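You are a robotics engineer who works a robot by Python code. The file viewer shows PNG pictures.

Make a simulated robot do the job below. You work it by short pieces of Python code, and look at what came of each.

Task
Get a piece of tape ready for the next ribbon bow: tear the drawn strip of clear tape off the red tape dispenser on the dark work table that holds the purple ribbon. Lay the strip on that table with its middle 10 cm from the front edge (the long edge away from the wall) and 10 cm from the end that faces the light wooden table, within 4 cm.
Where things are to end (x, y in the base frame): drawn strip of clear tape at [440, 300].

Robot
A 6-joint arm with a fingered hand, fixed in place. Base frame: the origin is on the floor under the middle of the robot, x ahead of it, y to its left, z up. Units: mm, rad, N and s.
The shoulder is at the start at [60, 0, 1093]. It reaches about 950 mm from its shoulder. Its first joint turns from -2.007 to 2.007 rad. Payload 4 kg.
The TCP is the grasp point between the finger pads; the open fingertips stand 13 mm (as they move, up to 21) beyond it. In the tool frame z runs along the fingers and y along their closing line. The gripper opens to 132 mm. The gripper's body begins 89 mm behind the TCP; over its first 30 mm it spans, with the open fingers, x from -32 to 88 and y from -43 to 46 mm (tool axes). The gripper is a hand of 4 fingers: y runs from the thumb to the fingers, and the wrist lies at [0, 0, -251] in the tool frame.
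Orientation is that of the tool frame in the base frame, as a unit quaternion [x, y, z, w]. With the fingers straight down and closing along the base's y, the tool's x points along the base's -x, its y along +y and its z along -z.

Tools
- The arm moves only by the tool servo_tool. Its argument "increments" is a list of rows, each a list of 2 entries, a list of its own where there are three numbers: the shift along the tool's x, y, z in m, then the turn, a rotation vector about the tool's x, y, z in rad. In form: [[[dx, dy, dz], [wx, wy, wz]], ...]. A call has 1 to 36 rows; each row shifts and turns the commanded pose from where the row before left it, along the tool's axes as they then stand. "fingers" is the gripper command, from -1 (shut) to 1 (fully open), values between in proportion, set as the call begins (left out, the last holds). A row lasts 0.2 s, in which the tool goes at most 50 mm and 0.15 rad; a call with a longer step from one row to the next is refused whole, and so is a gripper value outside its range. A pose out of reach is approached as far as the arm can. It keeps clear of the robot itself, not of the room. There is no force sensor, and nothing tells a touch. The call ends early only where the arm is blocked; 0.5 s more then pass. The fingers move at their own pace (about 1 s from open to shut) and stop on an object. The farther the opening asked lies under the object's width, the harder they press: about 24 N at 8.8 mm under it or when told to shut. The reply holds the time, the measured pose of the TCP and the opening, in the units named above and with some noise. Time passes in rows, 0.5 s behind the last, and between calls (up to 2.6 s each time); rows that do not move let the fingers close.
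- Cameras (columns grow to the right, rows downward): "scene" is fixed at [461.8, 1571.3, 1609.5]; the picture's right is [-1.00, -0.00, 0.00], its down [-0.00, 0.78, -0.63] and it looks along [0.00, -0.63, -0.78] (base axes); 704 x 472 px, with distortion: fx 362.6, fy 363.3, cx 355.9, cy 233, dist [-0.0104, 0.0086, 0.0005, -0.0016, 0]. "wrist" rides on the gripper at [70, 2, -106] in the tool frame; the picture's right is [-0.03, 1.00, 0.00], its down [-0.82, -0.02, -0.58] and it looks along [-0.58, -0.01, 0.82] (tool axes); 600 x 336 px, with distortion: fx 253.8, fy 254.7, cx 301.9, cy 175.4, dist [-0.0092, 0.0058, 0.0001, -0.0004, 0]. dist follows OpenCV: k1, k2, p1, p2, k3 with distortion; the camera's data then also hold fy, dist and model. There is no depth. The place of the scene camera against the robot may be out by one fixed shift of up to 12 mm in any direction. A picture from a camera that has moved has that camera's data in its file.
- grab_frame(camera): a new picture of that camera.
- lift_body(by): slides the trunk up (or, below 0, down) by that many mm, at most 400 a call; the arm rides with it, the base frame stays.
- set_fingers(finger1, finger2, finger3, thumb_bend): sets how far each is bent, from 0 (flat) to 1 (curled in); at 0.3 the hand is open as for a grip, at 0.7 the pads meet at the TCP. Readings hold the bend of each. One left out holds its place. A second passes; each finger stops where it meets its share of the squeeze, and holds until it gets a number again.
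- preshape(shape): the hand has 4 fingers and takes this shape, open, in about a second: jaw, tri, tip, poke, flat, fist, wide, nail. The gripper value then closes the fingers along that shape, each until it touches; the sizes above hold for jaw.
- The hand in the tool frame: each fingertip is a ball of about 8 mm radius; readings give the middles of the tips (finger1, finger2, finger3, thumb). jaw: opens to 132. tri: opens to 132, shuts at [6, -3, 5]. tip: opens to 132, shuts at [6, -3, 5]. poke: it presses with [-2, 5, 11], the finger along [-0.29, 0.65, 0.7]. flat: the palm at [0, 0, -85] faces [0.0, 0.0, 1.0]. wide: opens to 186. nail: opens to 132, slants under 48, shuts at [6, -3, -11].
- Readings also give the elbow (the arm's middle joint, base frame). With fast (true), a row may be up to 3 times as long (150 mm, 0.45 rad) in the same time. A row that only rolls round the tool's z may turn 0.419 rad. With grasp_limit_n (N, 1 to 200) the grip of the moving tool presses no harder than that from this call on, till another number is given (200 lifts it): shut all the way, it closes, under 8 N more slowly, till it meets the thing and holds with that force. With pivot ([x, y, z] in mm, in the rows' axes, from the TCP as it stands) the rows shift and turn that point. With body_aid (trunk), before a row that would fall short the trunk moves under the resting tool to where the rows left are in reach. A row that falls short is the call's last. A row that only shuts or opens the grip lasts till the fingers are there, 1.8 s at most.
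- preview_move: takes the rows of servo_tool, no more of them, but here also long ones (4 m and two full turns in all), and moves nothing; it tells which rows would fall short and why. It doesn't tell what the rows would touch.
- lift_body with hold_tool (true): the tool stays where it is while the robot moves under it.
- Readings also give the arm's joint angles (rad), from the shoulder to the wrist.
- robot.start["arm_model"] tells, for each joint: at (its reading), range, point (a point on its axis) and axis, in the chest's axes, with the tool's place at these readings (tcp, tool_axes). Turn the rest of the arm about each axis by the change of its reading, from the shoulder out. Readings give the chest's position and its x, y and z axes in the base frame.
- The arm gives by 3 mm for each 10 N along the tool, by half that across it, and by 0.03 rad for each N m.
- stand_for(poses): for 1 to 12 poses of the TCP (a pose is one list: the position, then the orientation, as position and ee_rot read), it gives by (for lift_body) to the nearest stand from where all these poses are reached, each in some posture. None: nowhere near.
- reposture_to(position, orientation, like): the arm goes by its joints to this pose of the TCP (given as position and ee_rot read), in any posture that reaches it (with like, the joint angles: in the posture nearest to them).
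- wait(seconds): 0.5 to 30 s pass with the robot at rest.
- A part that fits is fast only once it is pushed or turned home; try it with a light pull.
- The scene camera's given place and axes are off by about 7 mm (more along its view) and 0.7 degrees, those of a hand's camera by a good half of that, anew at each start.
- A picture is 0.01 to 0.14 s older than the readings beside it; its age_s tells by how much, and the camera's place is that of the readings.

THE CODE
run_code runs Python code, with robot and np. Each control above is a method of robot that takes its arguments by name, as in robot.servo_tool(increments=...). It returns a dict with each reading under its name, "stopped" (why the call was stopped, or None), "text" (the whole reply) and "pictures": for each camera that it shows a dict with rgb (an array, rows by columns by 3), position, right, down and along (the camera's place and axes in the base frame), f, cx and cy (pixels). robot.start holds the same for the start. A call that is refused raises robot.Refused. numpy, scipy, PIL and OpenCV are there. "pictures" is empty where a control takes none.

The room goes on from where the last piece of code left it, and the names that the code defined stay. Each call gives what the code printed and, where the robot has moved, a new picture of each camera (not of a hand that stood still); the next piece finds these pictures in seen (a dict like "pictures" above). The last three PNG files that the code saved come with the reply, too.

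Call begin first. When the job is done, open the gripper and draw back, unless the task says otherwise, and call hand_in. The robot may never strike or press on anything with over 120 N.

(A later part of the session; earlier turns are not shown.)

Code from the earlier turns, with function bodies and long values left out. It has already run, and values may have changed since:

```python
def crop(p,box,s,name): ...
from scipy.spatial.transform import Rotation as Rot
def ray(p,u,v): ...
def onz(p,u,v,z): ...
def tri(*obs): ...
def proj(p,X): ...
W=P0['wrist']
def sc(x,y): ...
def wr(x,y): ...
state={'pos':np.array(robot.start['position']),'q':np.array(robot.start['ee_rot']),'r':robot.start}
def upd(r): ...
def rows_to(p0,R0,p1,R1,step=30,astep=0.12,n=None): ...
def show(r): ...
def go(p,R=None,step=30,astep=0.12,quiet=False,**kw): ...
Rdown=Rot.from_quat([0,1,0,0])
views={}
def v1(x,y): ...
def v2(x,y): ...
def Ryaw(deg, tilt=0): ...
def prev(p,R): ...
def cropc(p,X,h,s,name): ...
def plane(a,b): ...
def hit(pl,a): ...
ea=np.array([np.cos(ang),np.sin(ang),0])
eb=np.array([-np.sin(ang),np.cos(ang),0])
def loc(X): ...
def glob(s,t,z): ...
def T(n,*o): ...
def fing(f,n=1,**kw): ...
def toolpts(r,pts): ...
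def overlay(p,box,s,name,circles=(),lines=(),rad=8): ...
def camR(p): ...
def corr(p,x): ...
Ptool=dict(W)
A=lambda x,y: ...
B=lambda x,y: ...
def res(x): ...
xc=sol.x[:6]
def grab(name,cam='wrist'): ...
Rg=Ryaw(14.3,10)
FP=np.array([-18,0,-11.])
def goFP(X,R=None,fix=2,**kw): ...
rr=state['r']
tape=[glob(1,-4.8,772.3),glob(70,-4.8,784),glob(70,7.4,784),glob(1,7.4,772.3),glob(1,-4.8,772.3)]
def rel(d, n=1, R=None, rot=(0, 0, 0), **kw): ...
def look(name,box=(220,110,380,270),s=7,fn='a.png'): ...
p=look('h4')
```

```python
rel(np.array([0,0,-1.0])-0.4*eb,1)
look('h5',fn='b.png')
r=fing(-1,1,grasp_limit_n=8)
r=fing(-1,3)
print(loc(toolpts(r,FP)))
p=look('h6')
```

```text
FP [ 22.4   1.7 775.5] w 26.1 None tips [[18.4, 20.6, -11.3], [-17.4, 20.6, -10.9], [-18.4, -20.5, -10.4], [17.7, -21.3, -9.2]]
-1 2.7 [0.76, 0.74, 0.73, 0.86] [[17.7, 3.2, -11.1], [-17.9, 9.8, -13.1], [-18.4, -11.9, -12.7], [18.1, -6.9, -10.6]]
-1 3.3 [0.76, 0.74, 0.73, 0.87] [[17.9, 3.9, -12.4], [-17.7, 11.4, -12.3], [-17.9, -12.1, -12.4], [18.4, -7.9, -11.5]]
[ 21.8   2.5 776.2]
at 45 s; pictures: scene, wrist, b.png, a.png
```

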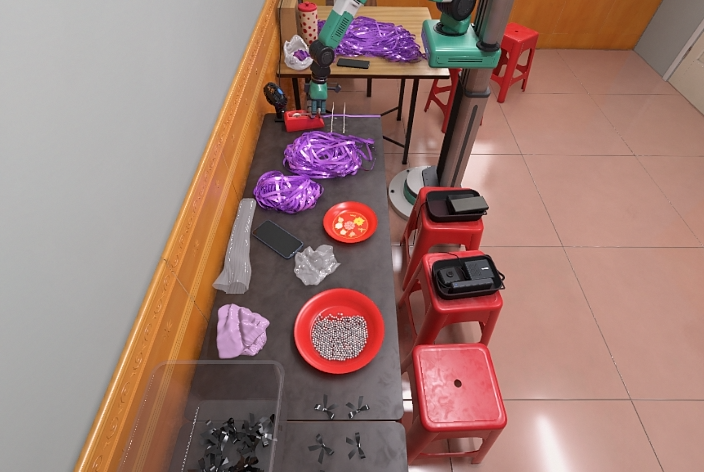

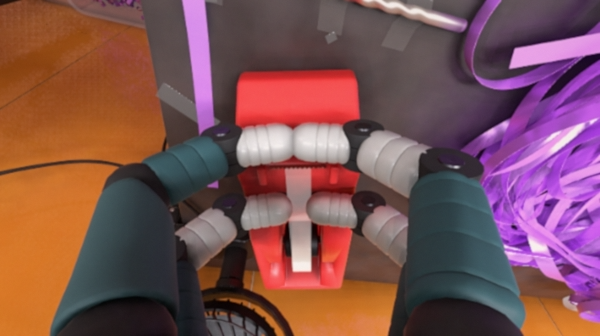

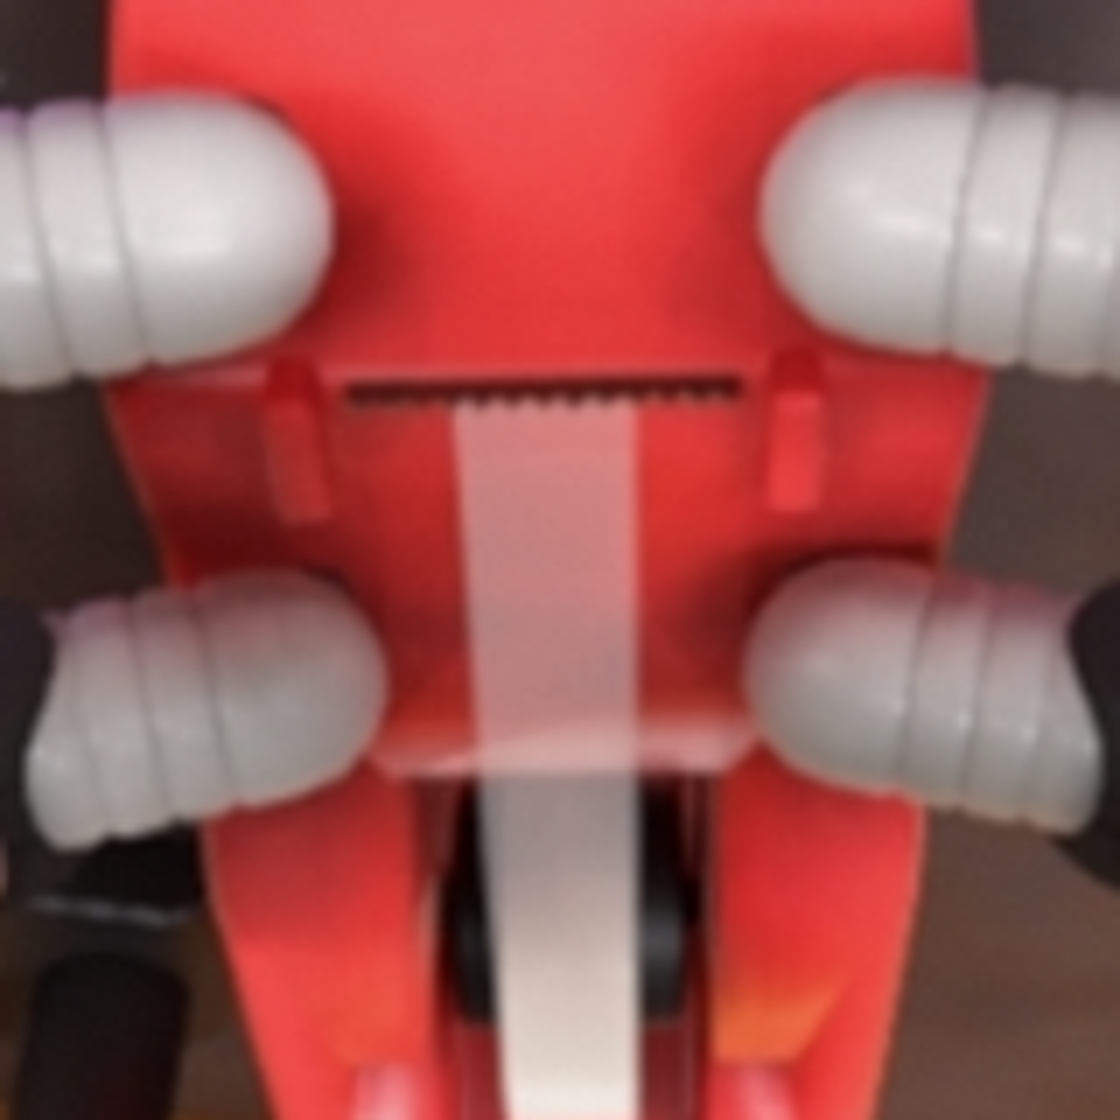

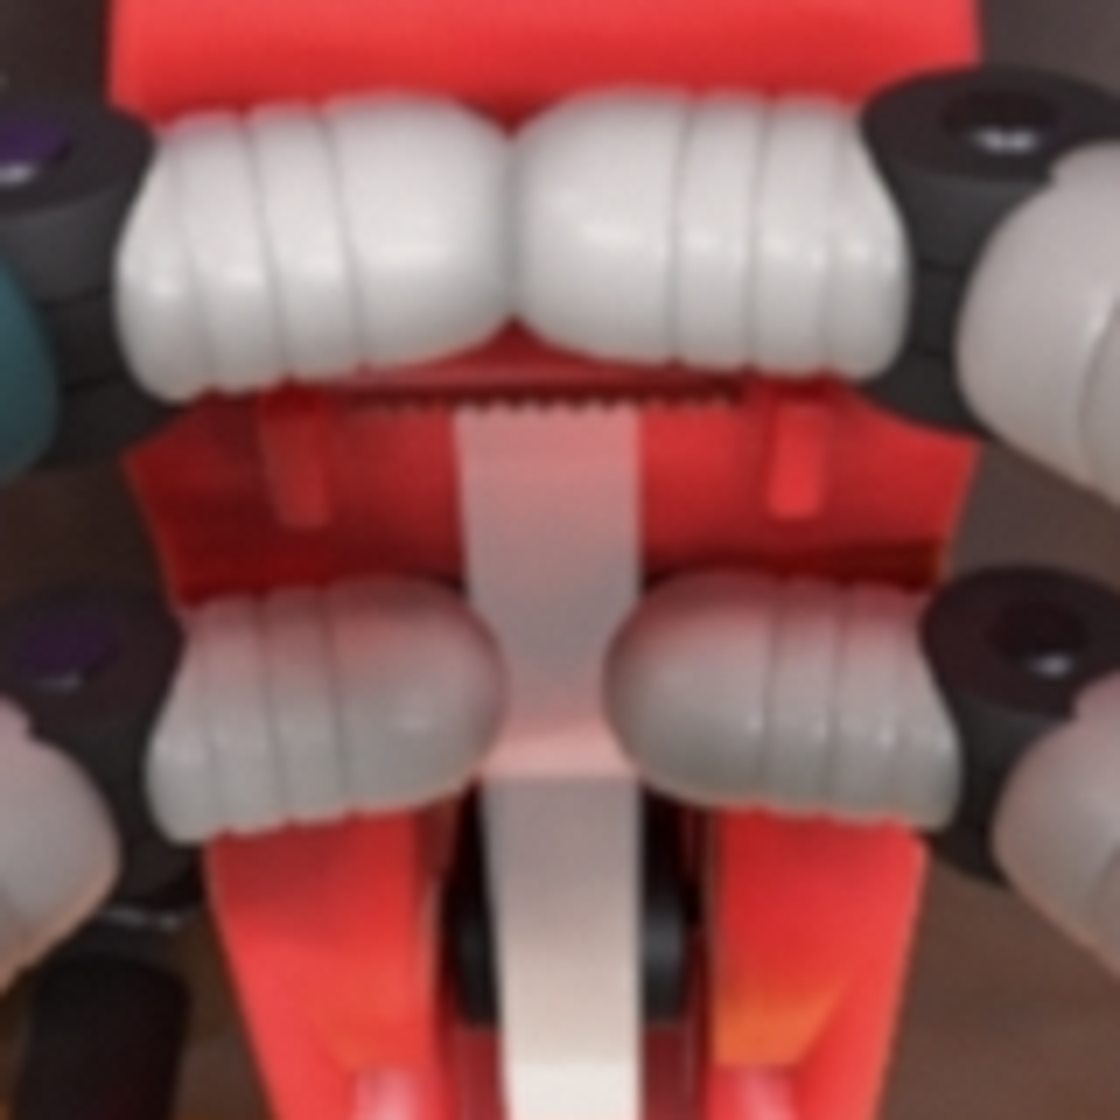

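```python
rel([0,0,2.5],2)
look('l1',box=(200,60,400,300),s=4,fn='b.png')
rel([0,0,2.5],2)
p=look('l2',box=(200,60,400,300),s=4)
```

```text
FP [ 22.5   0.9 777.2] w 2.4 None tips [[17.5, 4.5, -10.6], [-18.3, 9.0, -13.5], [-17.9, -9.8, -13.0], [18.4, -7.9, -11.5]]
FP [ 22.8   1.6 779.8] w 0.8 None tips [[17.5, 4.5, -10.6], [-18.0, 7.5, -12.7], [-17.3, -9.0, -12.1], [17.8, -7.4, -10.9]]
at 46 s; pictures: scene, wrist, b.png, a.png
```

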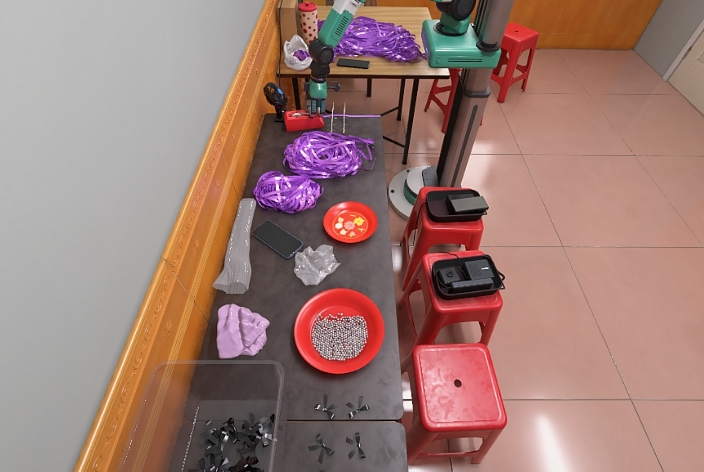

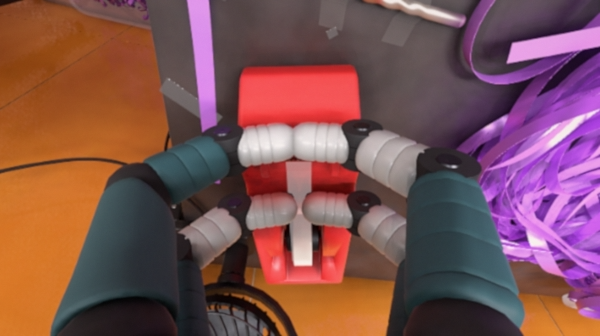

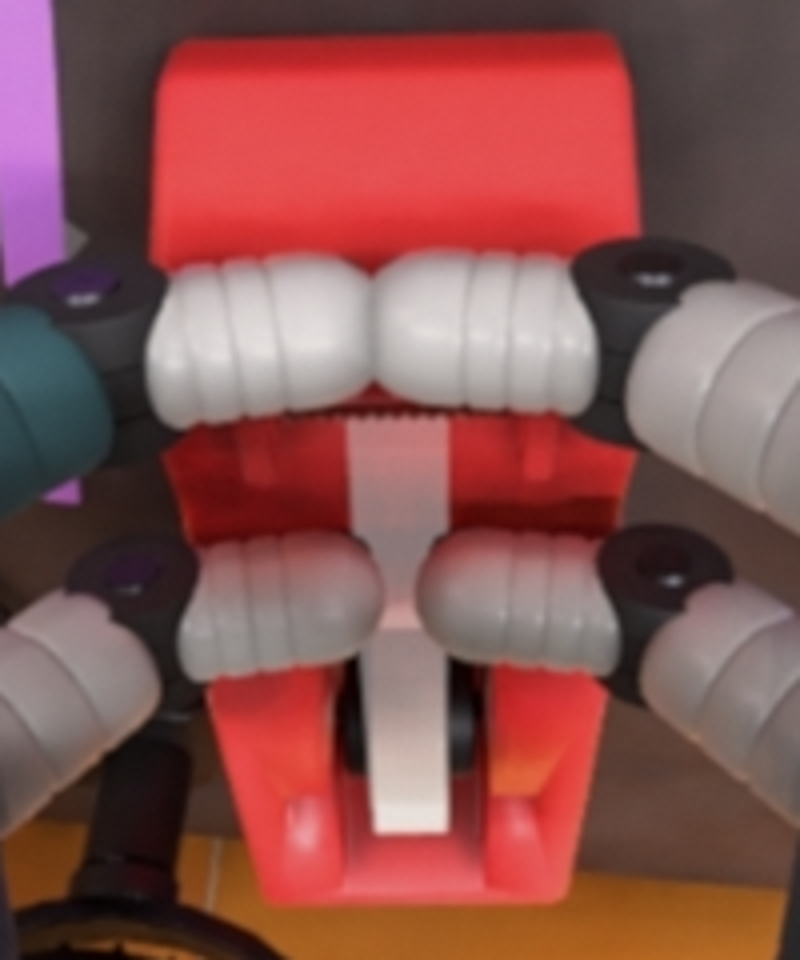

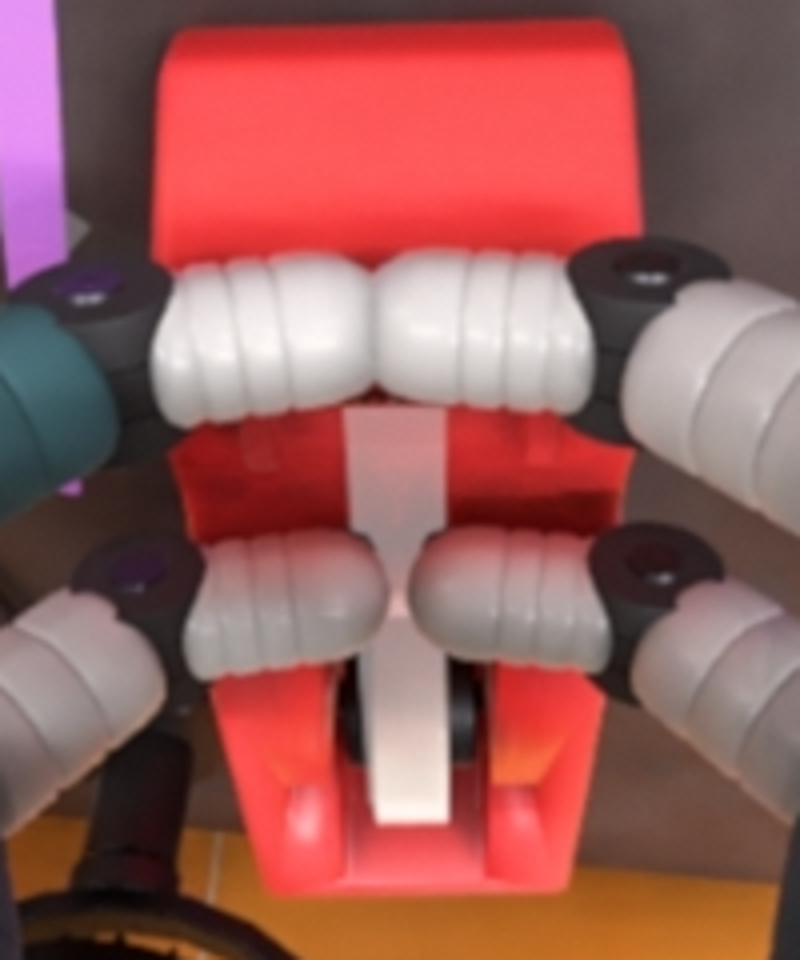

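```python
crop(views['l2'],(250,140,350,290),7,'b.png')
rel([0,0,2.5],2)
p=look('l3',box=(250,140,350,290),s=7)
```

```text
FP [ 24.4   0.8 780.8] w 0.2 None tips [[17.5, 4.5, -10.6], [-18.0, 7.5, -12.7], [-17.3, -9.0, -12.1], [17.8, -7.4, -10.9]]
at 47 s; pictures: scene, wrist, b.png, a.png
```

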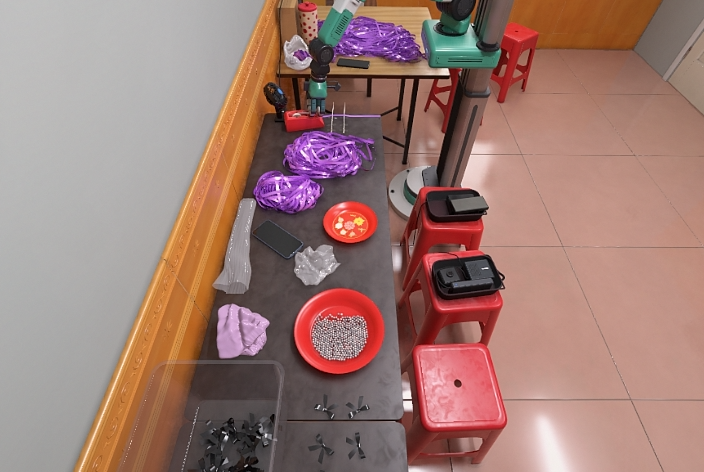

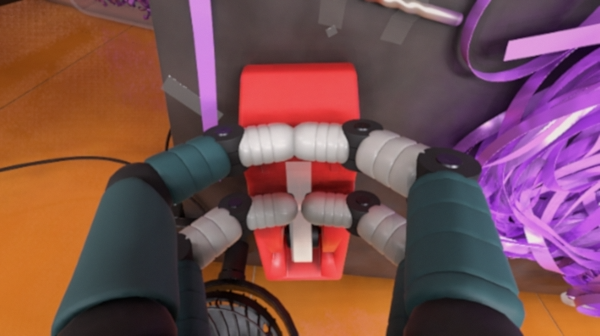

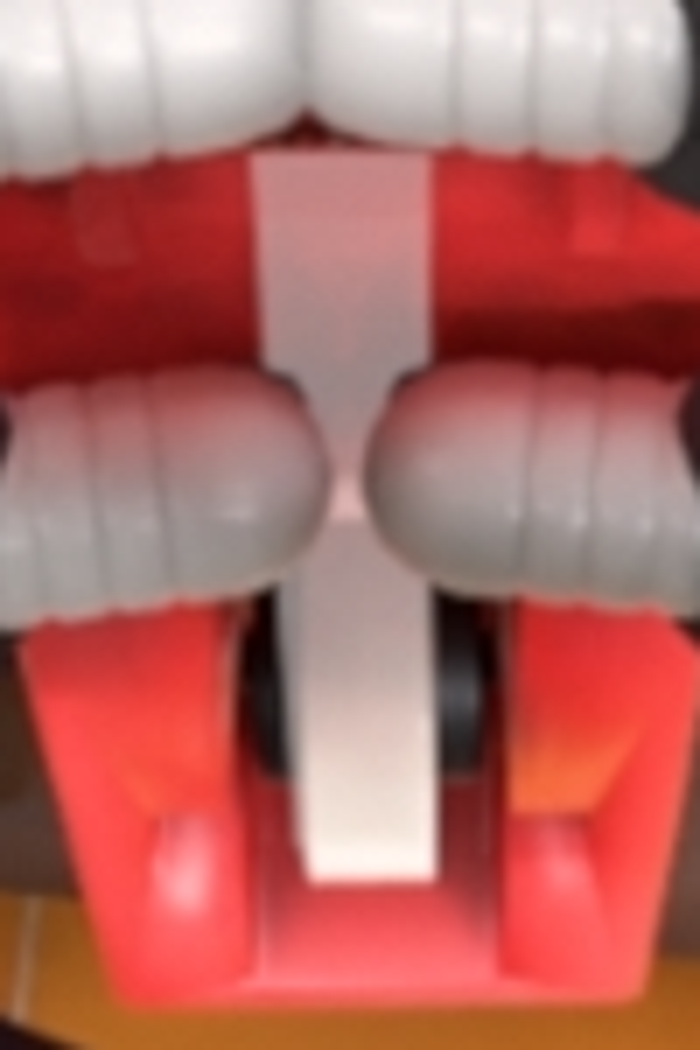

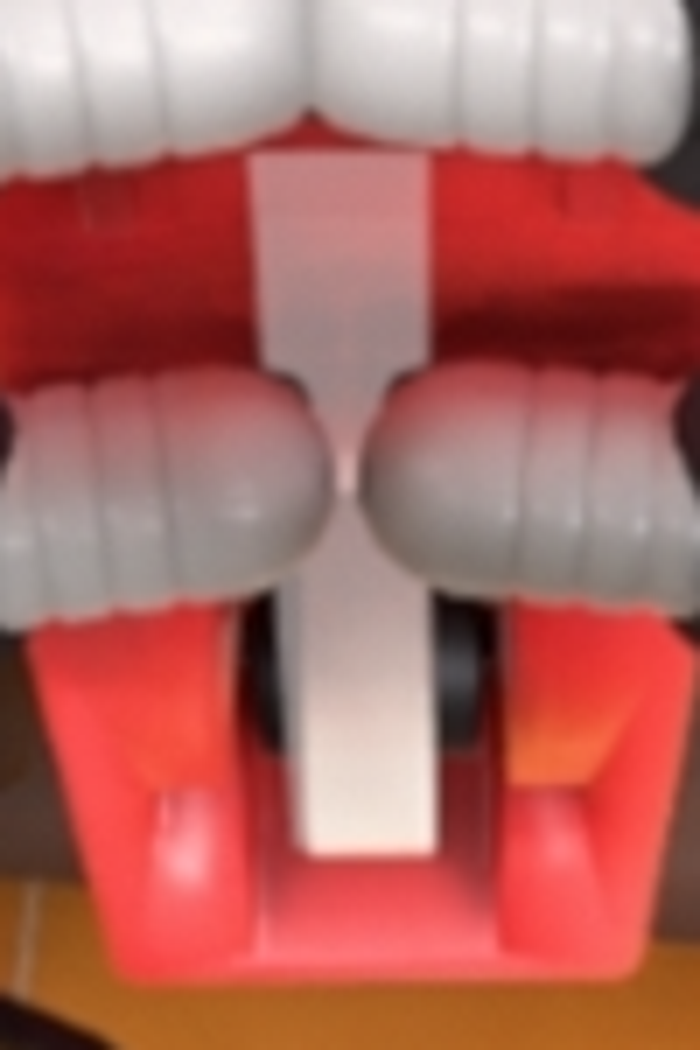

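```python
rel([0,0,4],2)
p=look('l4',box=(250,140,350,290),s=7,fn='b.png')
rel([0,0,5],2)
p=look('l5',box=(250,140,350,290),s=7)
```

```text
FP [ 22.7   0.4 786. ] w 0.2 None tips [[17.5, 4.5, -10.6], [-18.0, 7.5, -12.7], [-17.3, -9.0, -12.1], [17.8, -7.4, -10.9]]
FP [ 21.2   0.2 791.6] w 0.2 None tips [[17.5, 4.5, -10.6], [-18.0, 7.5, -12.7], [-17.3, -9.0, -12.1], [17.8, -7.4, -10.9]]
at 49 s; pictures: scene, wrist, b.png, a.png
```

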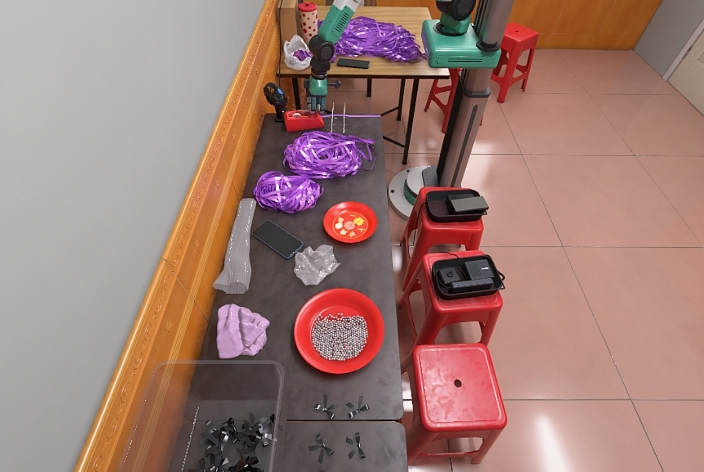

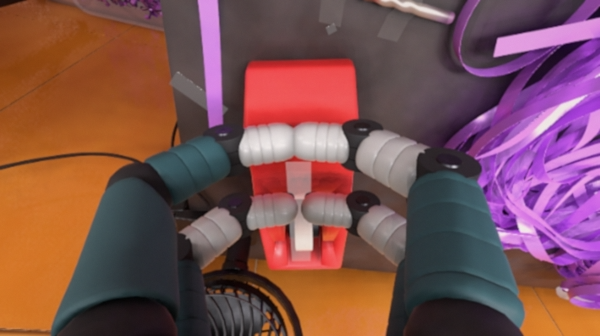

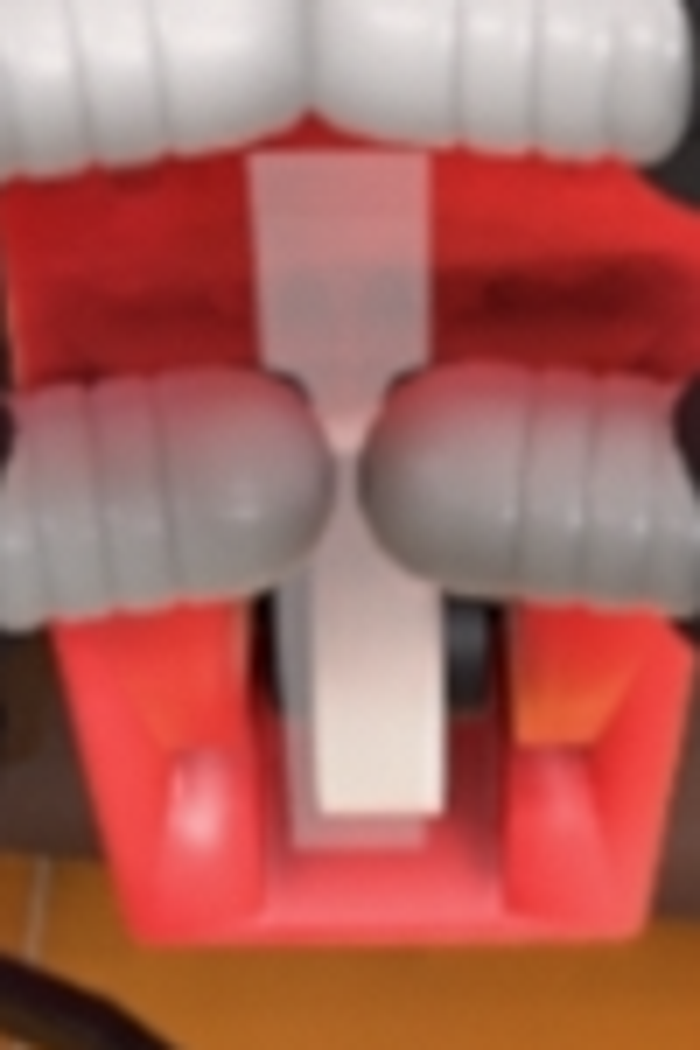

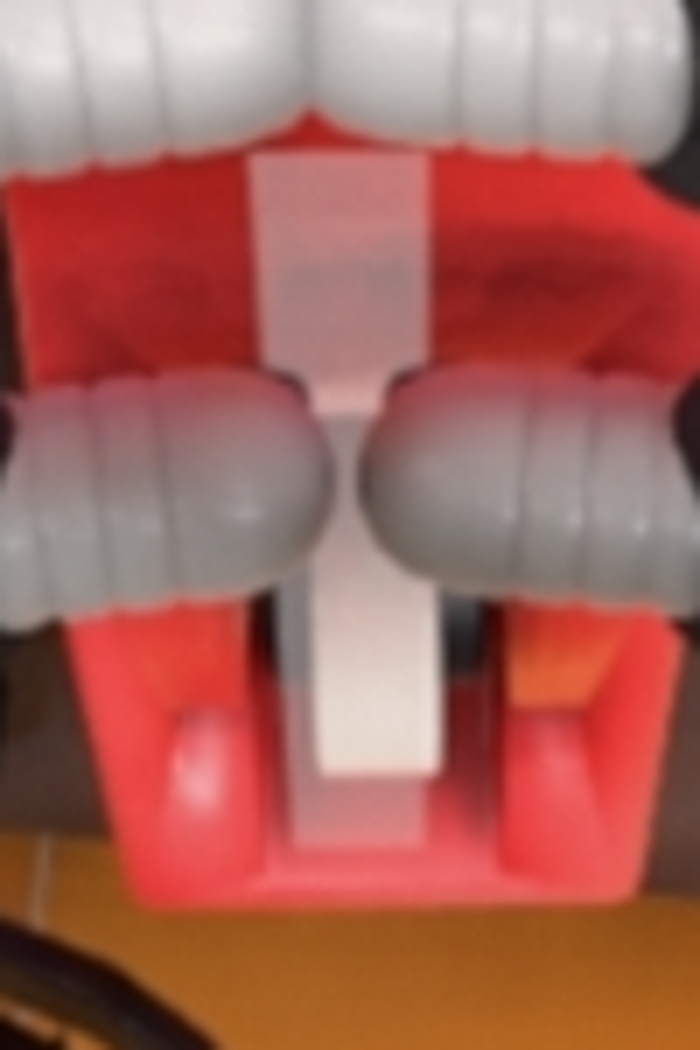

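```python
PT=corr(Ptool,xc)
def atdepth(p,u,v,D):
    o,d=ray(p,u,v);return o+d*D/(d@p['along'])
f=atdepth(PT,250+340/7-.5,140+153/7-.5,12*253.8/25.6);b=atdepth(PT,250+359/7-.5,140+848/7-.5,12*253.8/18.9)
print('front',f,'back',b,'len',np.linalg.norm(f-b),'mid',(f+b)/2)
Wc=corr(W,xc)
for uv in [(260,45),(400,41),(560,36),(243,65),(255,150),(262,200)]:print(uv,onz(Wc,*uv,720).round(1))
print('loops',[onz(Wc,*uv,722).round(0).tolist() for uv in [(402,80),(401,105),(355,195),(380,150)]])
rel([0,0,30],4)
rel(np.array([-160,10,0.]),12)
p=look('m1',box=(250,140,350,290),s=7)
```

```text
front [ 5.77070378 -0.37319478 -7.28002301] back [-68.00204803  -1.67050815  -7.74847997] len 73.7856448306086 mid [-31.11567212  -1.02185146  -7.51425149]
(260, 45) [336.3 226.2 720. ]
(400, 41) [337.2 384.1 720. ]
(560, 36) [338.  560.8 720. ]
(243, 65) [356.8 203.5 720. ]
(255, 150) [471.3 201.8 720. ]
(262, 200) [565.6 200.3 720. ]
loops [[379.0, 394.0, 722.0], [411.0, 398.0, 722.0], [558.0, 353.0, 722.0], [476.0, 381.0, 722.0]]
FP [ 21.9  -0.5 821.2] w 0.2 None tips [[17.5, 4.5, -10.6], [-18.0, 7.5, -12.7], [-17.3, -9.0, -12.1], [17.8, -7.4, -10.9]]
FP [-131.8   51.3  821. ] w 0.2 None tips [[17.5, 4.5, -10.6], [-18.0, 7.5, -12.7], [-17.3, -9.0, -12.1], [17.8, -7.4, -10.9]]
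at 53 s; pictures: scene, wrist, a.png
```

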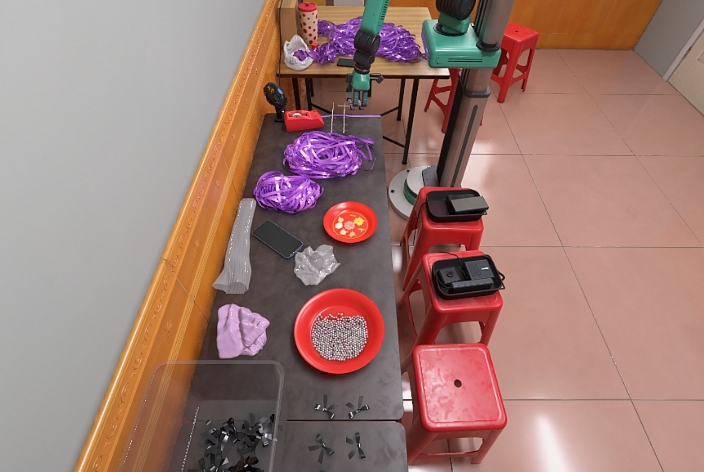

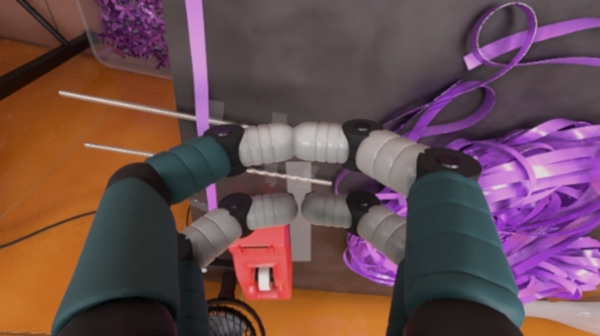

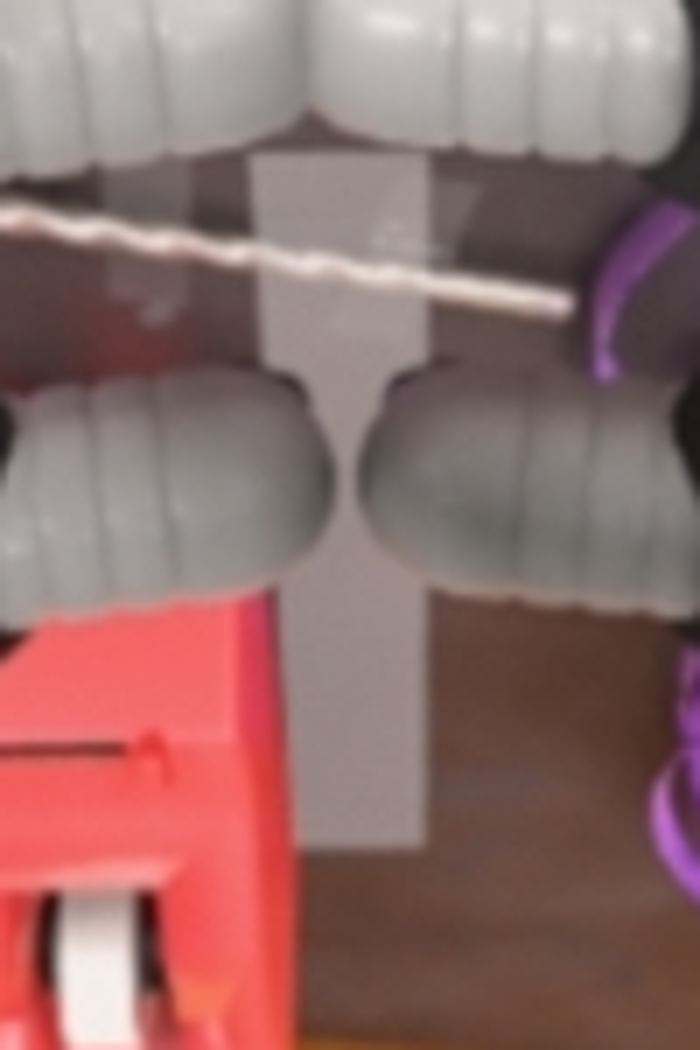

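```python
MID=np.array([-31,-1,-7.5])
Rp=Ryaw(0,-2)
r=go(np.array([438,300,790.])-Rp.apply(MID),Rp,step=10,astep=0.04)
r=go(np.array([438,300,745.])-Rp.apply(MID),Rp,step=8,astep=0.04)
print(toolpts(r,MID),toolpts(r,r['fingertips']).round(1))
p=look('m2',box=(200,60,400,300),s=4)
```

```text
t 54.9 pos [408.4, 300.5, 785.2] q [-0.002, 1.0, 0.001, -0.015] w 0.2 stop None J [-0.7, 0.901, 0.0, 1.894, 0.061, 0.37, -0.932]
t 56.4 pos [406.0, 300.5, 737.1] q [0.004, 1.0, -0.002, -0.019] w 0.2 stop None J [-0.702, 1.014, 0.0, 1.861, 0.077, 0.298, -0.935]
[437.25372533 299.27862834 743.42162196] [[389.  305.2 748.3]
 [424.5 307.9 749.1]
 [423.7 291.4 748.6]
 [388.6 293.3 748.7]]
at 56 s; pictures: scene, wrist, a.png
```

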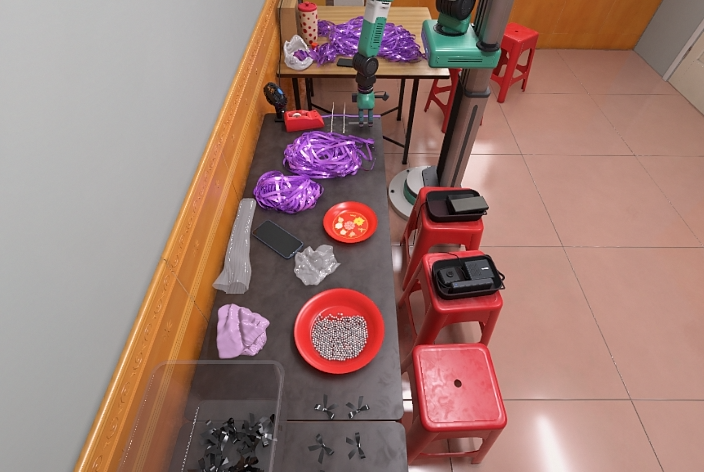

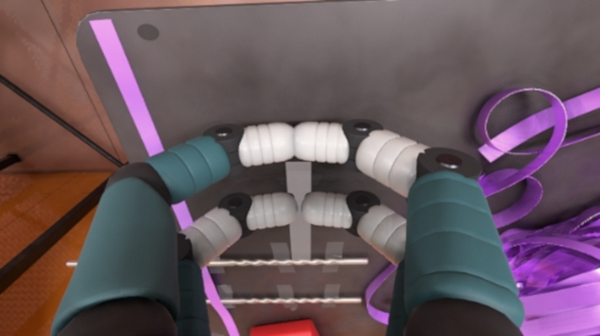

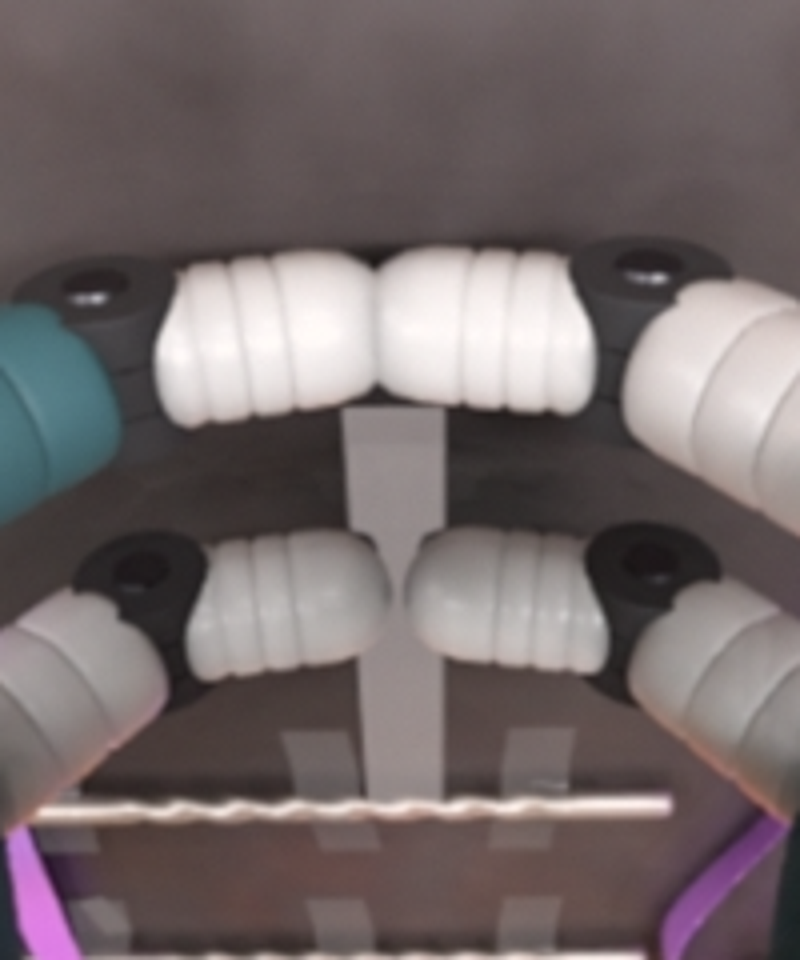

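```python
M2=views['m2']
print('spot',tri((Wc,271,55),(M2,148,32)))
print('ribbon end',tri((Wc,254,51),(M2,100,20)))
print('rod end',tri((Wc,*wr(815,207)[1:]),(M2,367.5,260.5)))
print('edge',[onz(M2,*uv,720).round(1).tolist() for uv in [(120,10),(300,1),(80,60),(110,130)]])
rel([1,0,-14],4,R=Rp);print(toolpts(state['r'],state['r']['fingertips']).round(1))
rel([0,0,-4],2,R=Rp);print(toolpts(state['r'],state['r']['fingertips']).round(1))
p=look('m3',box=(200,60,400,300),s=4)
```

```text
spot (array([347. , 237.9, 724.3]), [0.7, 0.7])
ribbon end (array([342.1, 219.1, 723.8]), [0.5, 0.5])
rod end (array([494.7, 345.8, 727.8]), [0.7, 0.7])
edge [[339.4, 226.5, 720.0], [339.1, 302.9, 720.0], [357.9, 199.4, 720.0], [392.6, 197.6, 720.0]]
FP [-171.6   64.9  732.2] w 0.2 None tips [[17.5, 4.5, -10.6], [-18.0, 7.5, -12.7], [-17.3, -9.0, -12.1], [17.8, -7.4, -10.9]]
[[390.2 304.4 733.1]
 [425.8 307.3 733.9]
 [425.  290.8 733.4]
 [389.9 292.5 733.5]]
FP [-172.1   65.7  728.5] w 0.2 None tips [[17.5, 4.5, -10.6], [-18.0, 7.5, -12.7], [-17.3, -9.0, -12.1], [17.8, -7.4, -10.9]]
[[389.5 305.1 729.4]
 [425.1 307.9 730.2]
 [424.3 291.4 729.7]
 [389.2 293.2 729.8]]
at 58 s; pictures: scene, wrist, a.png
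```

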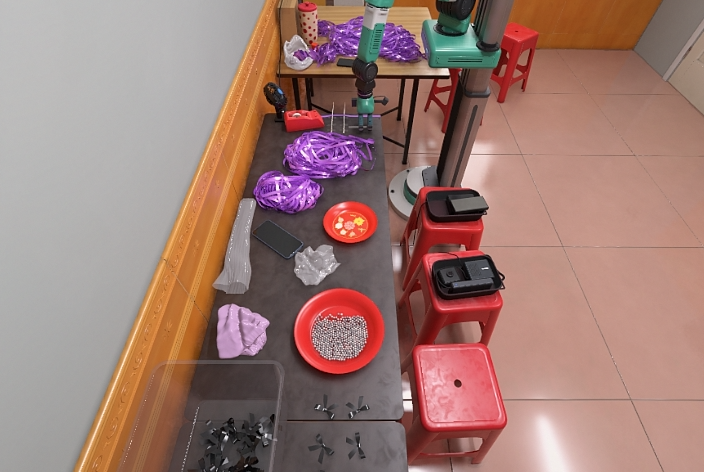

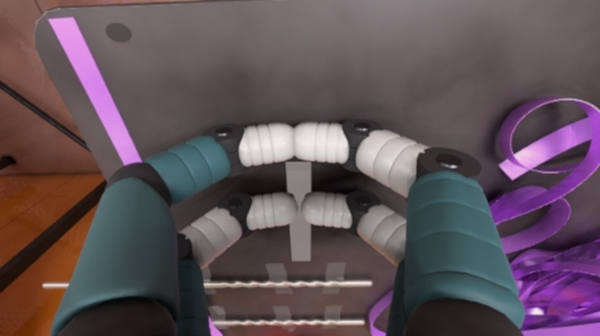

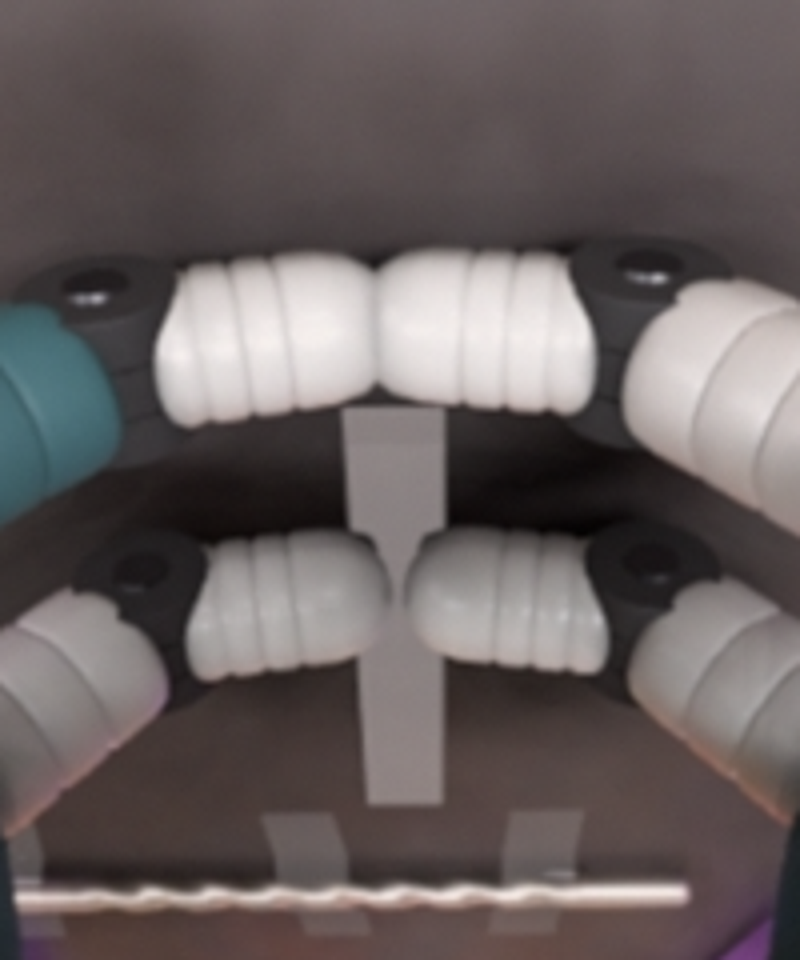

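```python
rel([0,0,-1],1,R=Rp);print(toolpts(state['r'],state['r']['fingertips']).round(1))
fing(-0.8,2)
look('o1',box=(200,60,400,300),s=4,fn='b.png')
fing(-0.5,3)
p=look('o2',box=(200,60,400,300),s=4)
```

```text
FP [-170.5   65.4  727.3] w 0.2 None tips [[17.5, 4.5, -10.6], [-18.0, 7.5, -12.7], [-17.3, -9.0, -12.1], [17.8, -7.4, -10.9]]
[[391.2 305.2 728.3]
 [426.7 308.  729. ]
 [425.9 291.5 728.4]
 [390.8 293.3 728.6]]
-0.8 14.2 [0.72, 0.71, 0.71, 0.56] [[17.8, 13.8, -10.8], [-17.8, 15.9, -11.0], [-17.6, -15.4, -11.2], [17.3, -14.4, -10.6]]
-0.5 34.9 [0.65, 0.63, 0.65, 0.5] [[17.9, 23.4, -11.3], [-17.6, 26.2, -11.3], [-18.0, -25.6, -11.0], [17.8, -24.5, -10.9]]
at 62 s; pictures: scene, wrist, b.png, a.png
```

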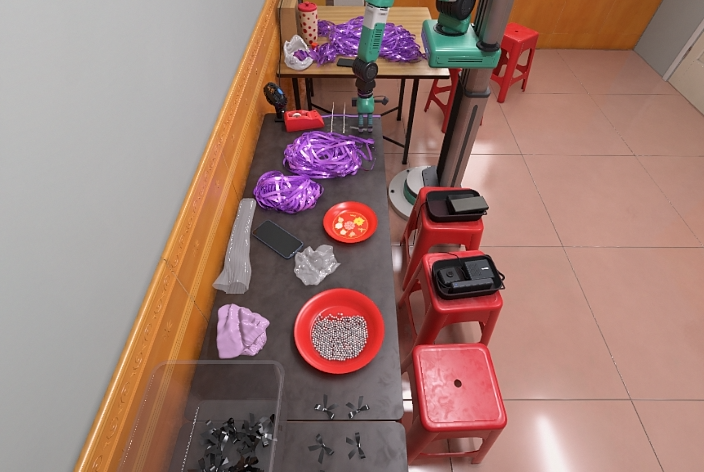

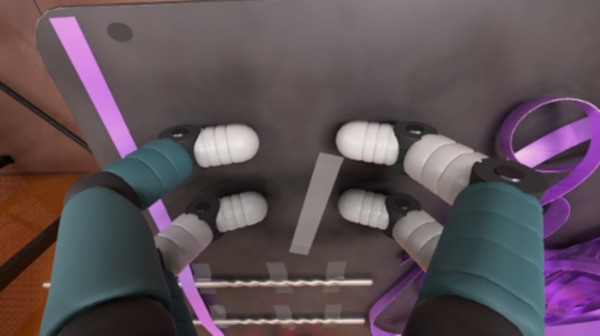

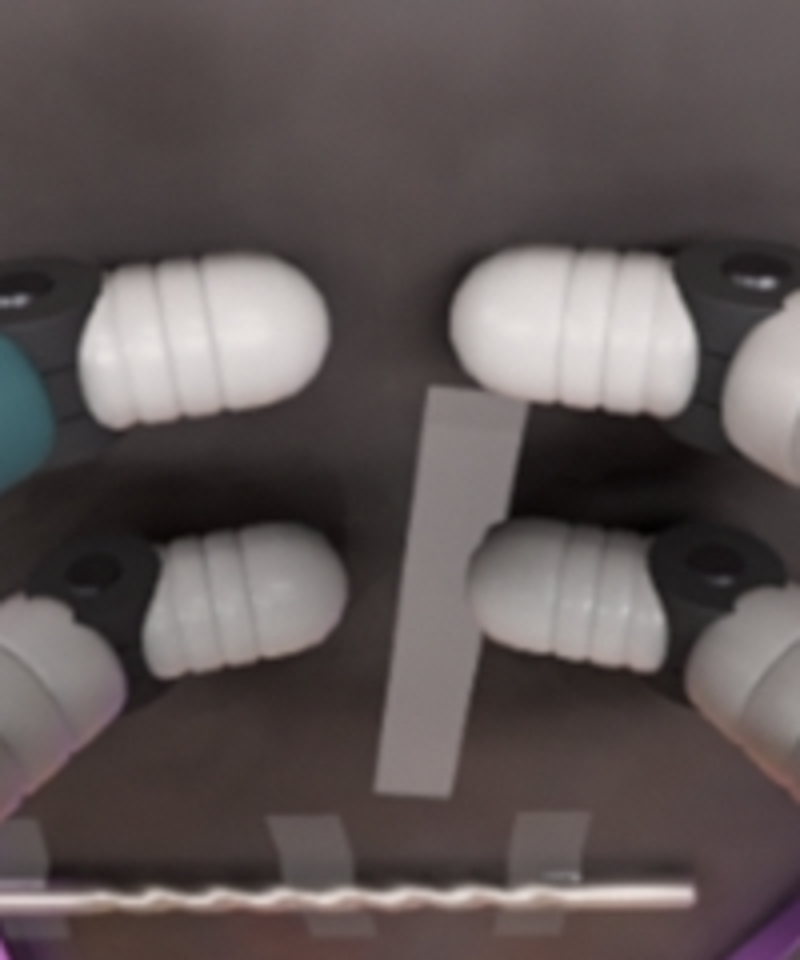

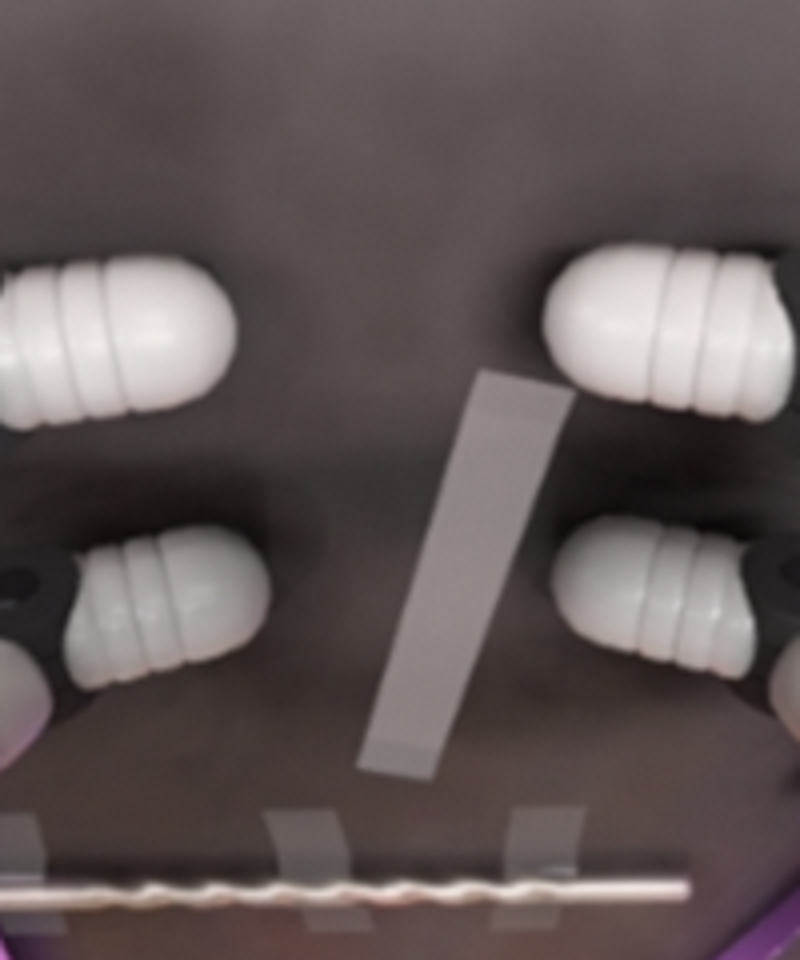

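```python
rel([0,0,24],4,R=Rp)
rel([0,0,70],4,R=Rp)
upd(robot.preshape(shape='jaw'))
r=go([400,290,860],Rdown,fingers=1,grasp_limit_n=200)
p=grab('f1')
f1=cropc(p,[440,300,720],60,8,'a.png')
O2=views['o2'];o2=lambda x,y:(O2,200+x/4-.5,60+y/4-.5)
c=[onz(*o2(x,y),720.5) for x,y in [(480,370),(576,391),(432,779),(357,767)]];print(np.round(c,1),np.mean(c,0))
cut=np.array([[610.6,267.7,771.3],[604.3,292.6,771.9]])
overlay(p,(220,130,400,330),5,'b.png',lines=[cut,[glob(0,-29,770.5),glob(0,30.3,770.5)],[[733,281.5,779.5],[718.3,338,779.5]]])
```

```text
FP [-171.9   66.2  752.1] w 33.6 None tips [[17.9, 23.4, -11.3], [-17.7, 23.6, -11.2], [-18.0, -25.6, -11.0], [17.8, -24.5, -10.9]]
FP [-170.8   64.6  822.3] w 33.6 None tips [[17.9, 23.4, -11.3], [-17.9, 24.9, -11.2], [-18.0, -25.6, -11.0], [17.8, -24.5, -10.9]]
t 65.9 pos [401.2, 292.1, 859.2] q [0.0, 1.0, 0.0, -0.002] w 131.7 stop None J [-0.709, 0.714, 0.0, 1.967, 0.005, 0.464, -0.867]
a.png box (np.int64(249), np.int64(63), np.int64(369), np.int64(183)) s 8
[[400.6 311.5 720.5]
 [403.9 323.2 720.5]
 [474.4 304.  720.5]
 [471.1 292.1 720.5]] [437.51249169 307.69655653 720.5       ]
at 66 s; pictures: scene, wrist, a.png, b.png
```

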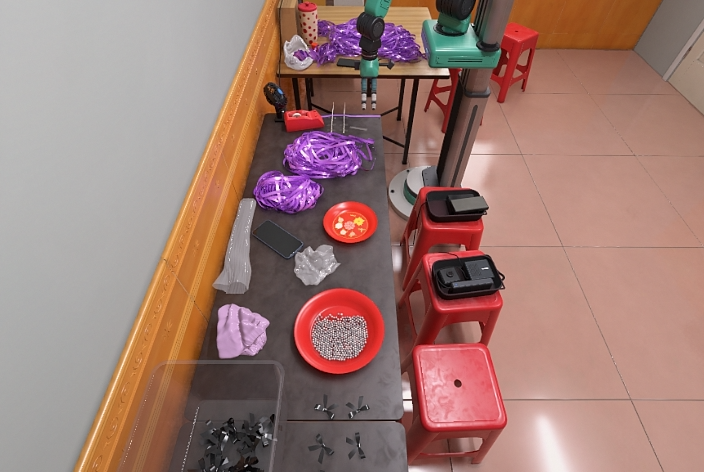

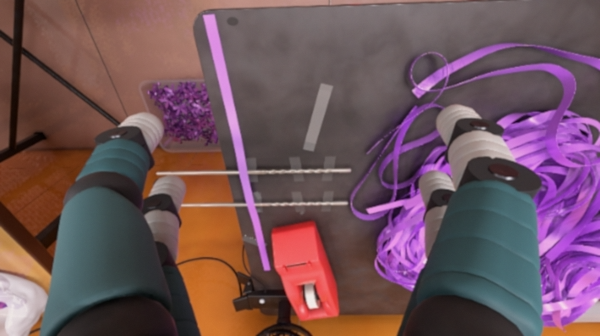

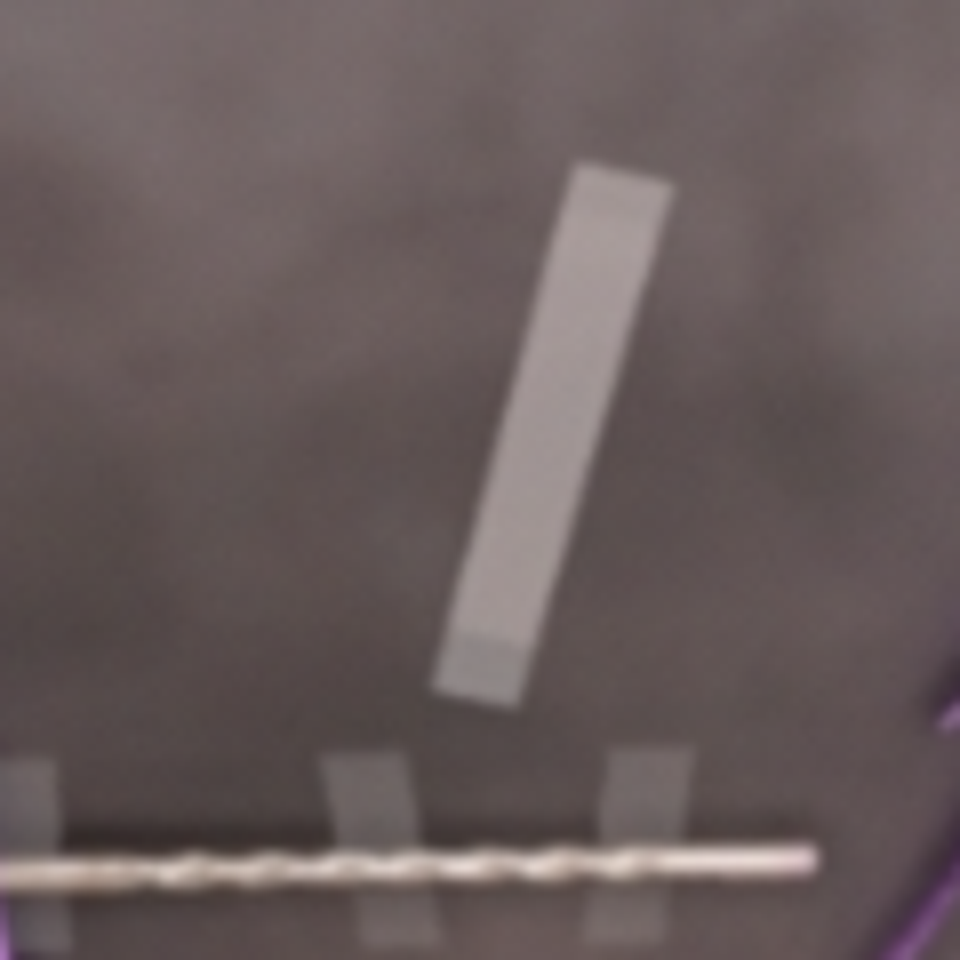

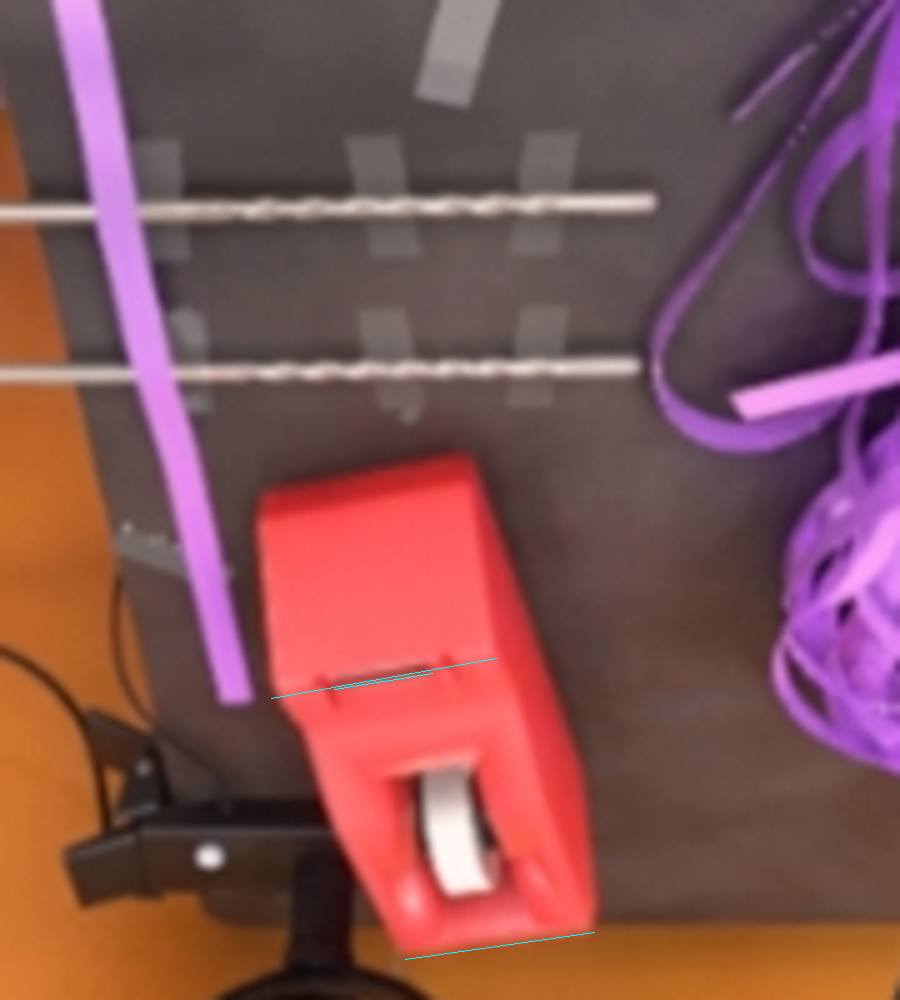

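```python
c=[onz(*f1(x,y),720.5) for x,y in [(578,162),(675,184),(518,710),(431,690)]];print(np.round(c,1),np.mean(c,0))
print([tri(f1(*a),o2(*b)) for a,b in [((578,162),(480,370)),((431,690),(357,767))]])
r=go([361,271,931],Rdown)
upd(robot.wait(seconds=2))
p=grab('f2');f2=cropc(p,[440,300,720],60,8,'a.png')
```

```text
[[399.  311.8 720.5]
 [401.9 323.4 720.5]
 [473.  304.2 720.5]
 [469.5 292.2 720.5]] [435.83066782 307.90247104 720.5       ]
[(array([397.3, 311.2, 726.7]), [0.1, 0.1]), (array([468.1, 292.3, 723.1]), [0.1, 0.1])]
t 66.9 pos [357.6, 272.5, 932.3] q [0.0, 1.0, 0.0, 0.0] w 131.7 stop None J [-0.74, 0.487, 0.0, 2.105, 0.003, 0.55, -0.834]
a.png box (np.int64(263), np.int64(70), np.int64(383), np.int64(190)) s 8
at 69 s; pictures: scene, wrist, a.png
```

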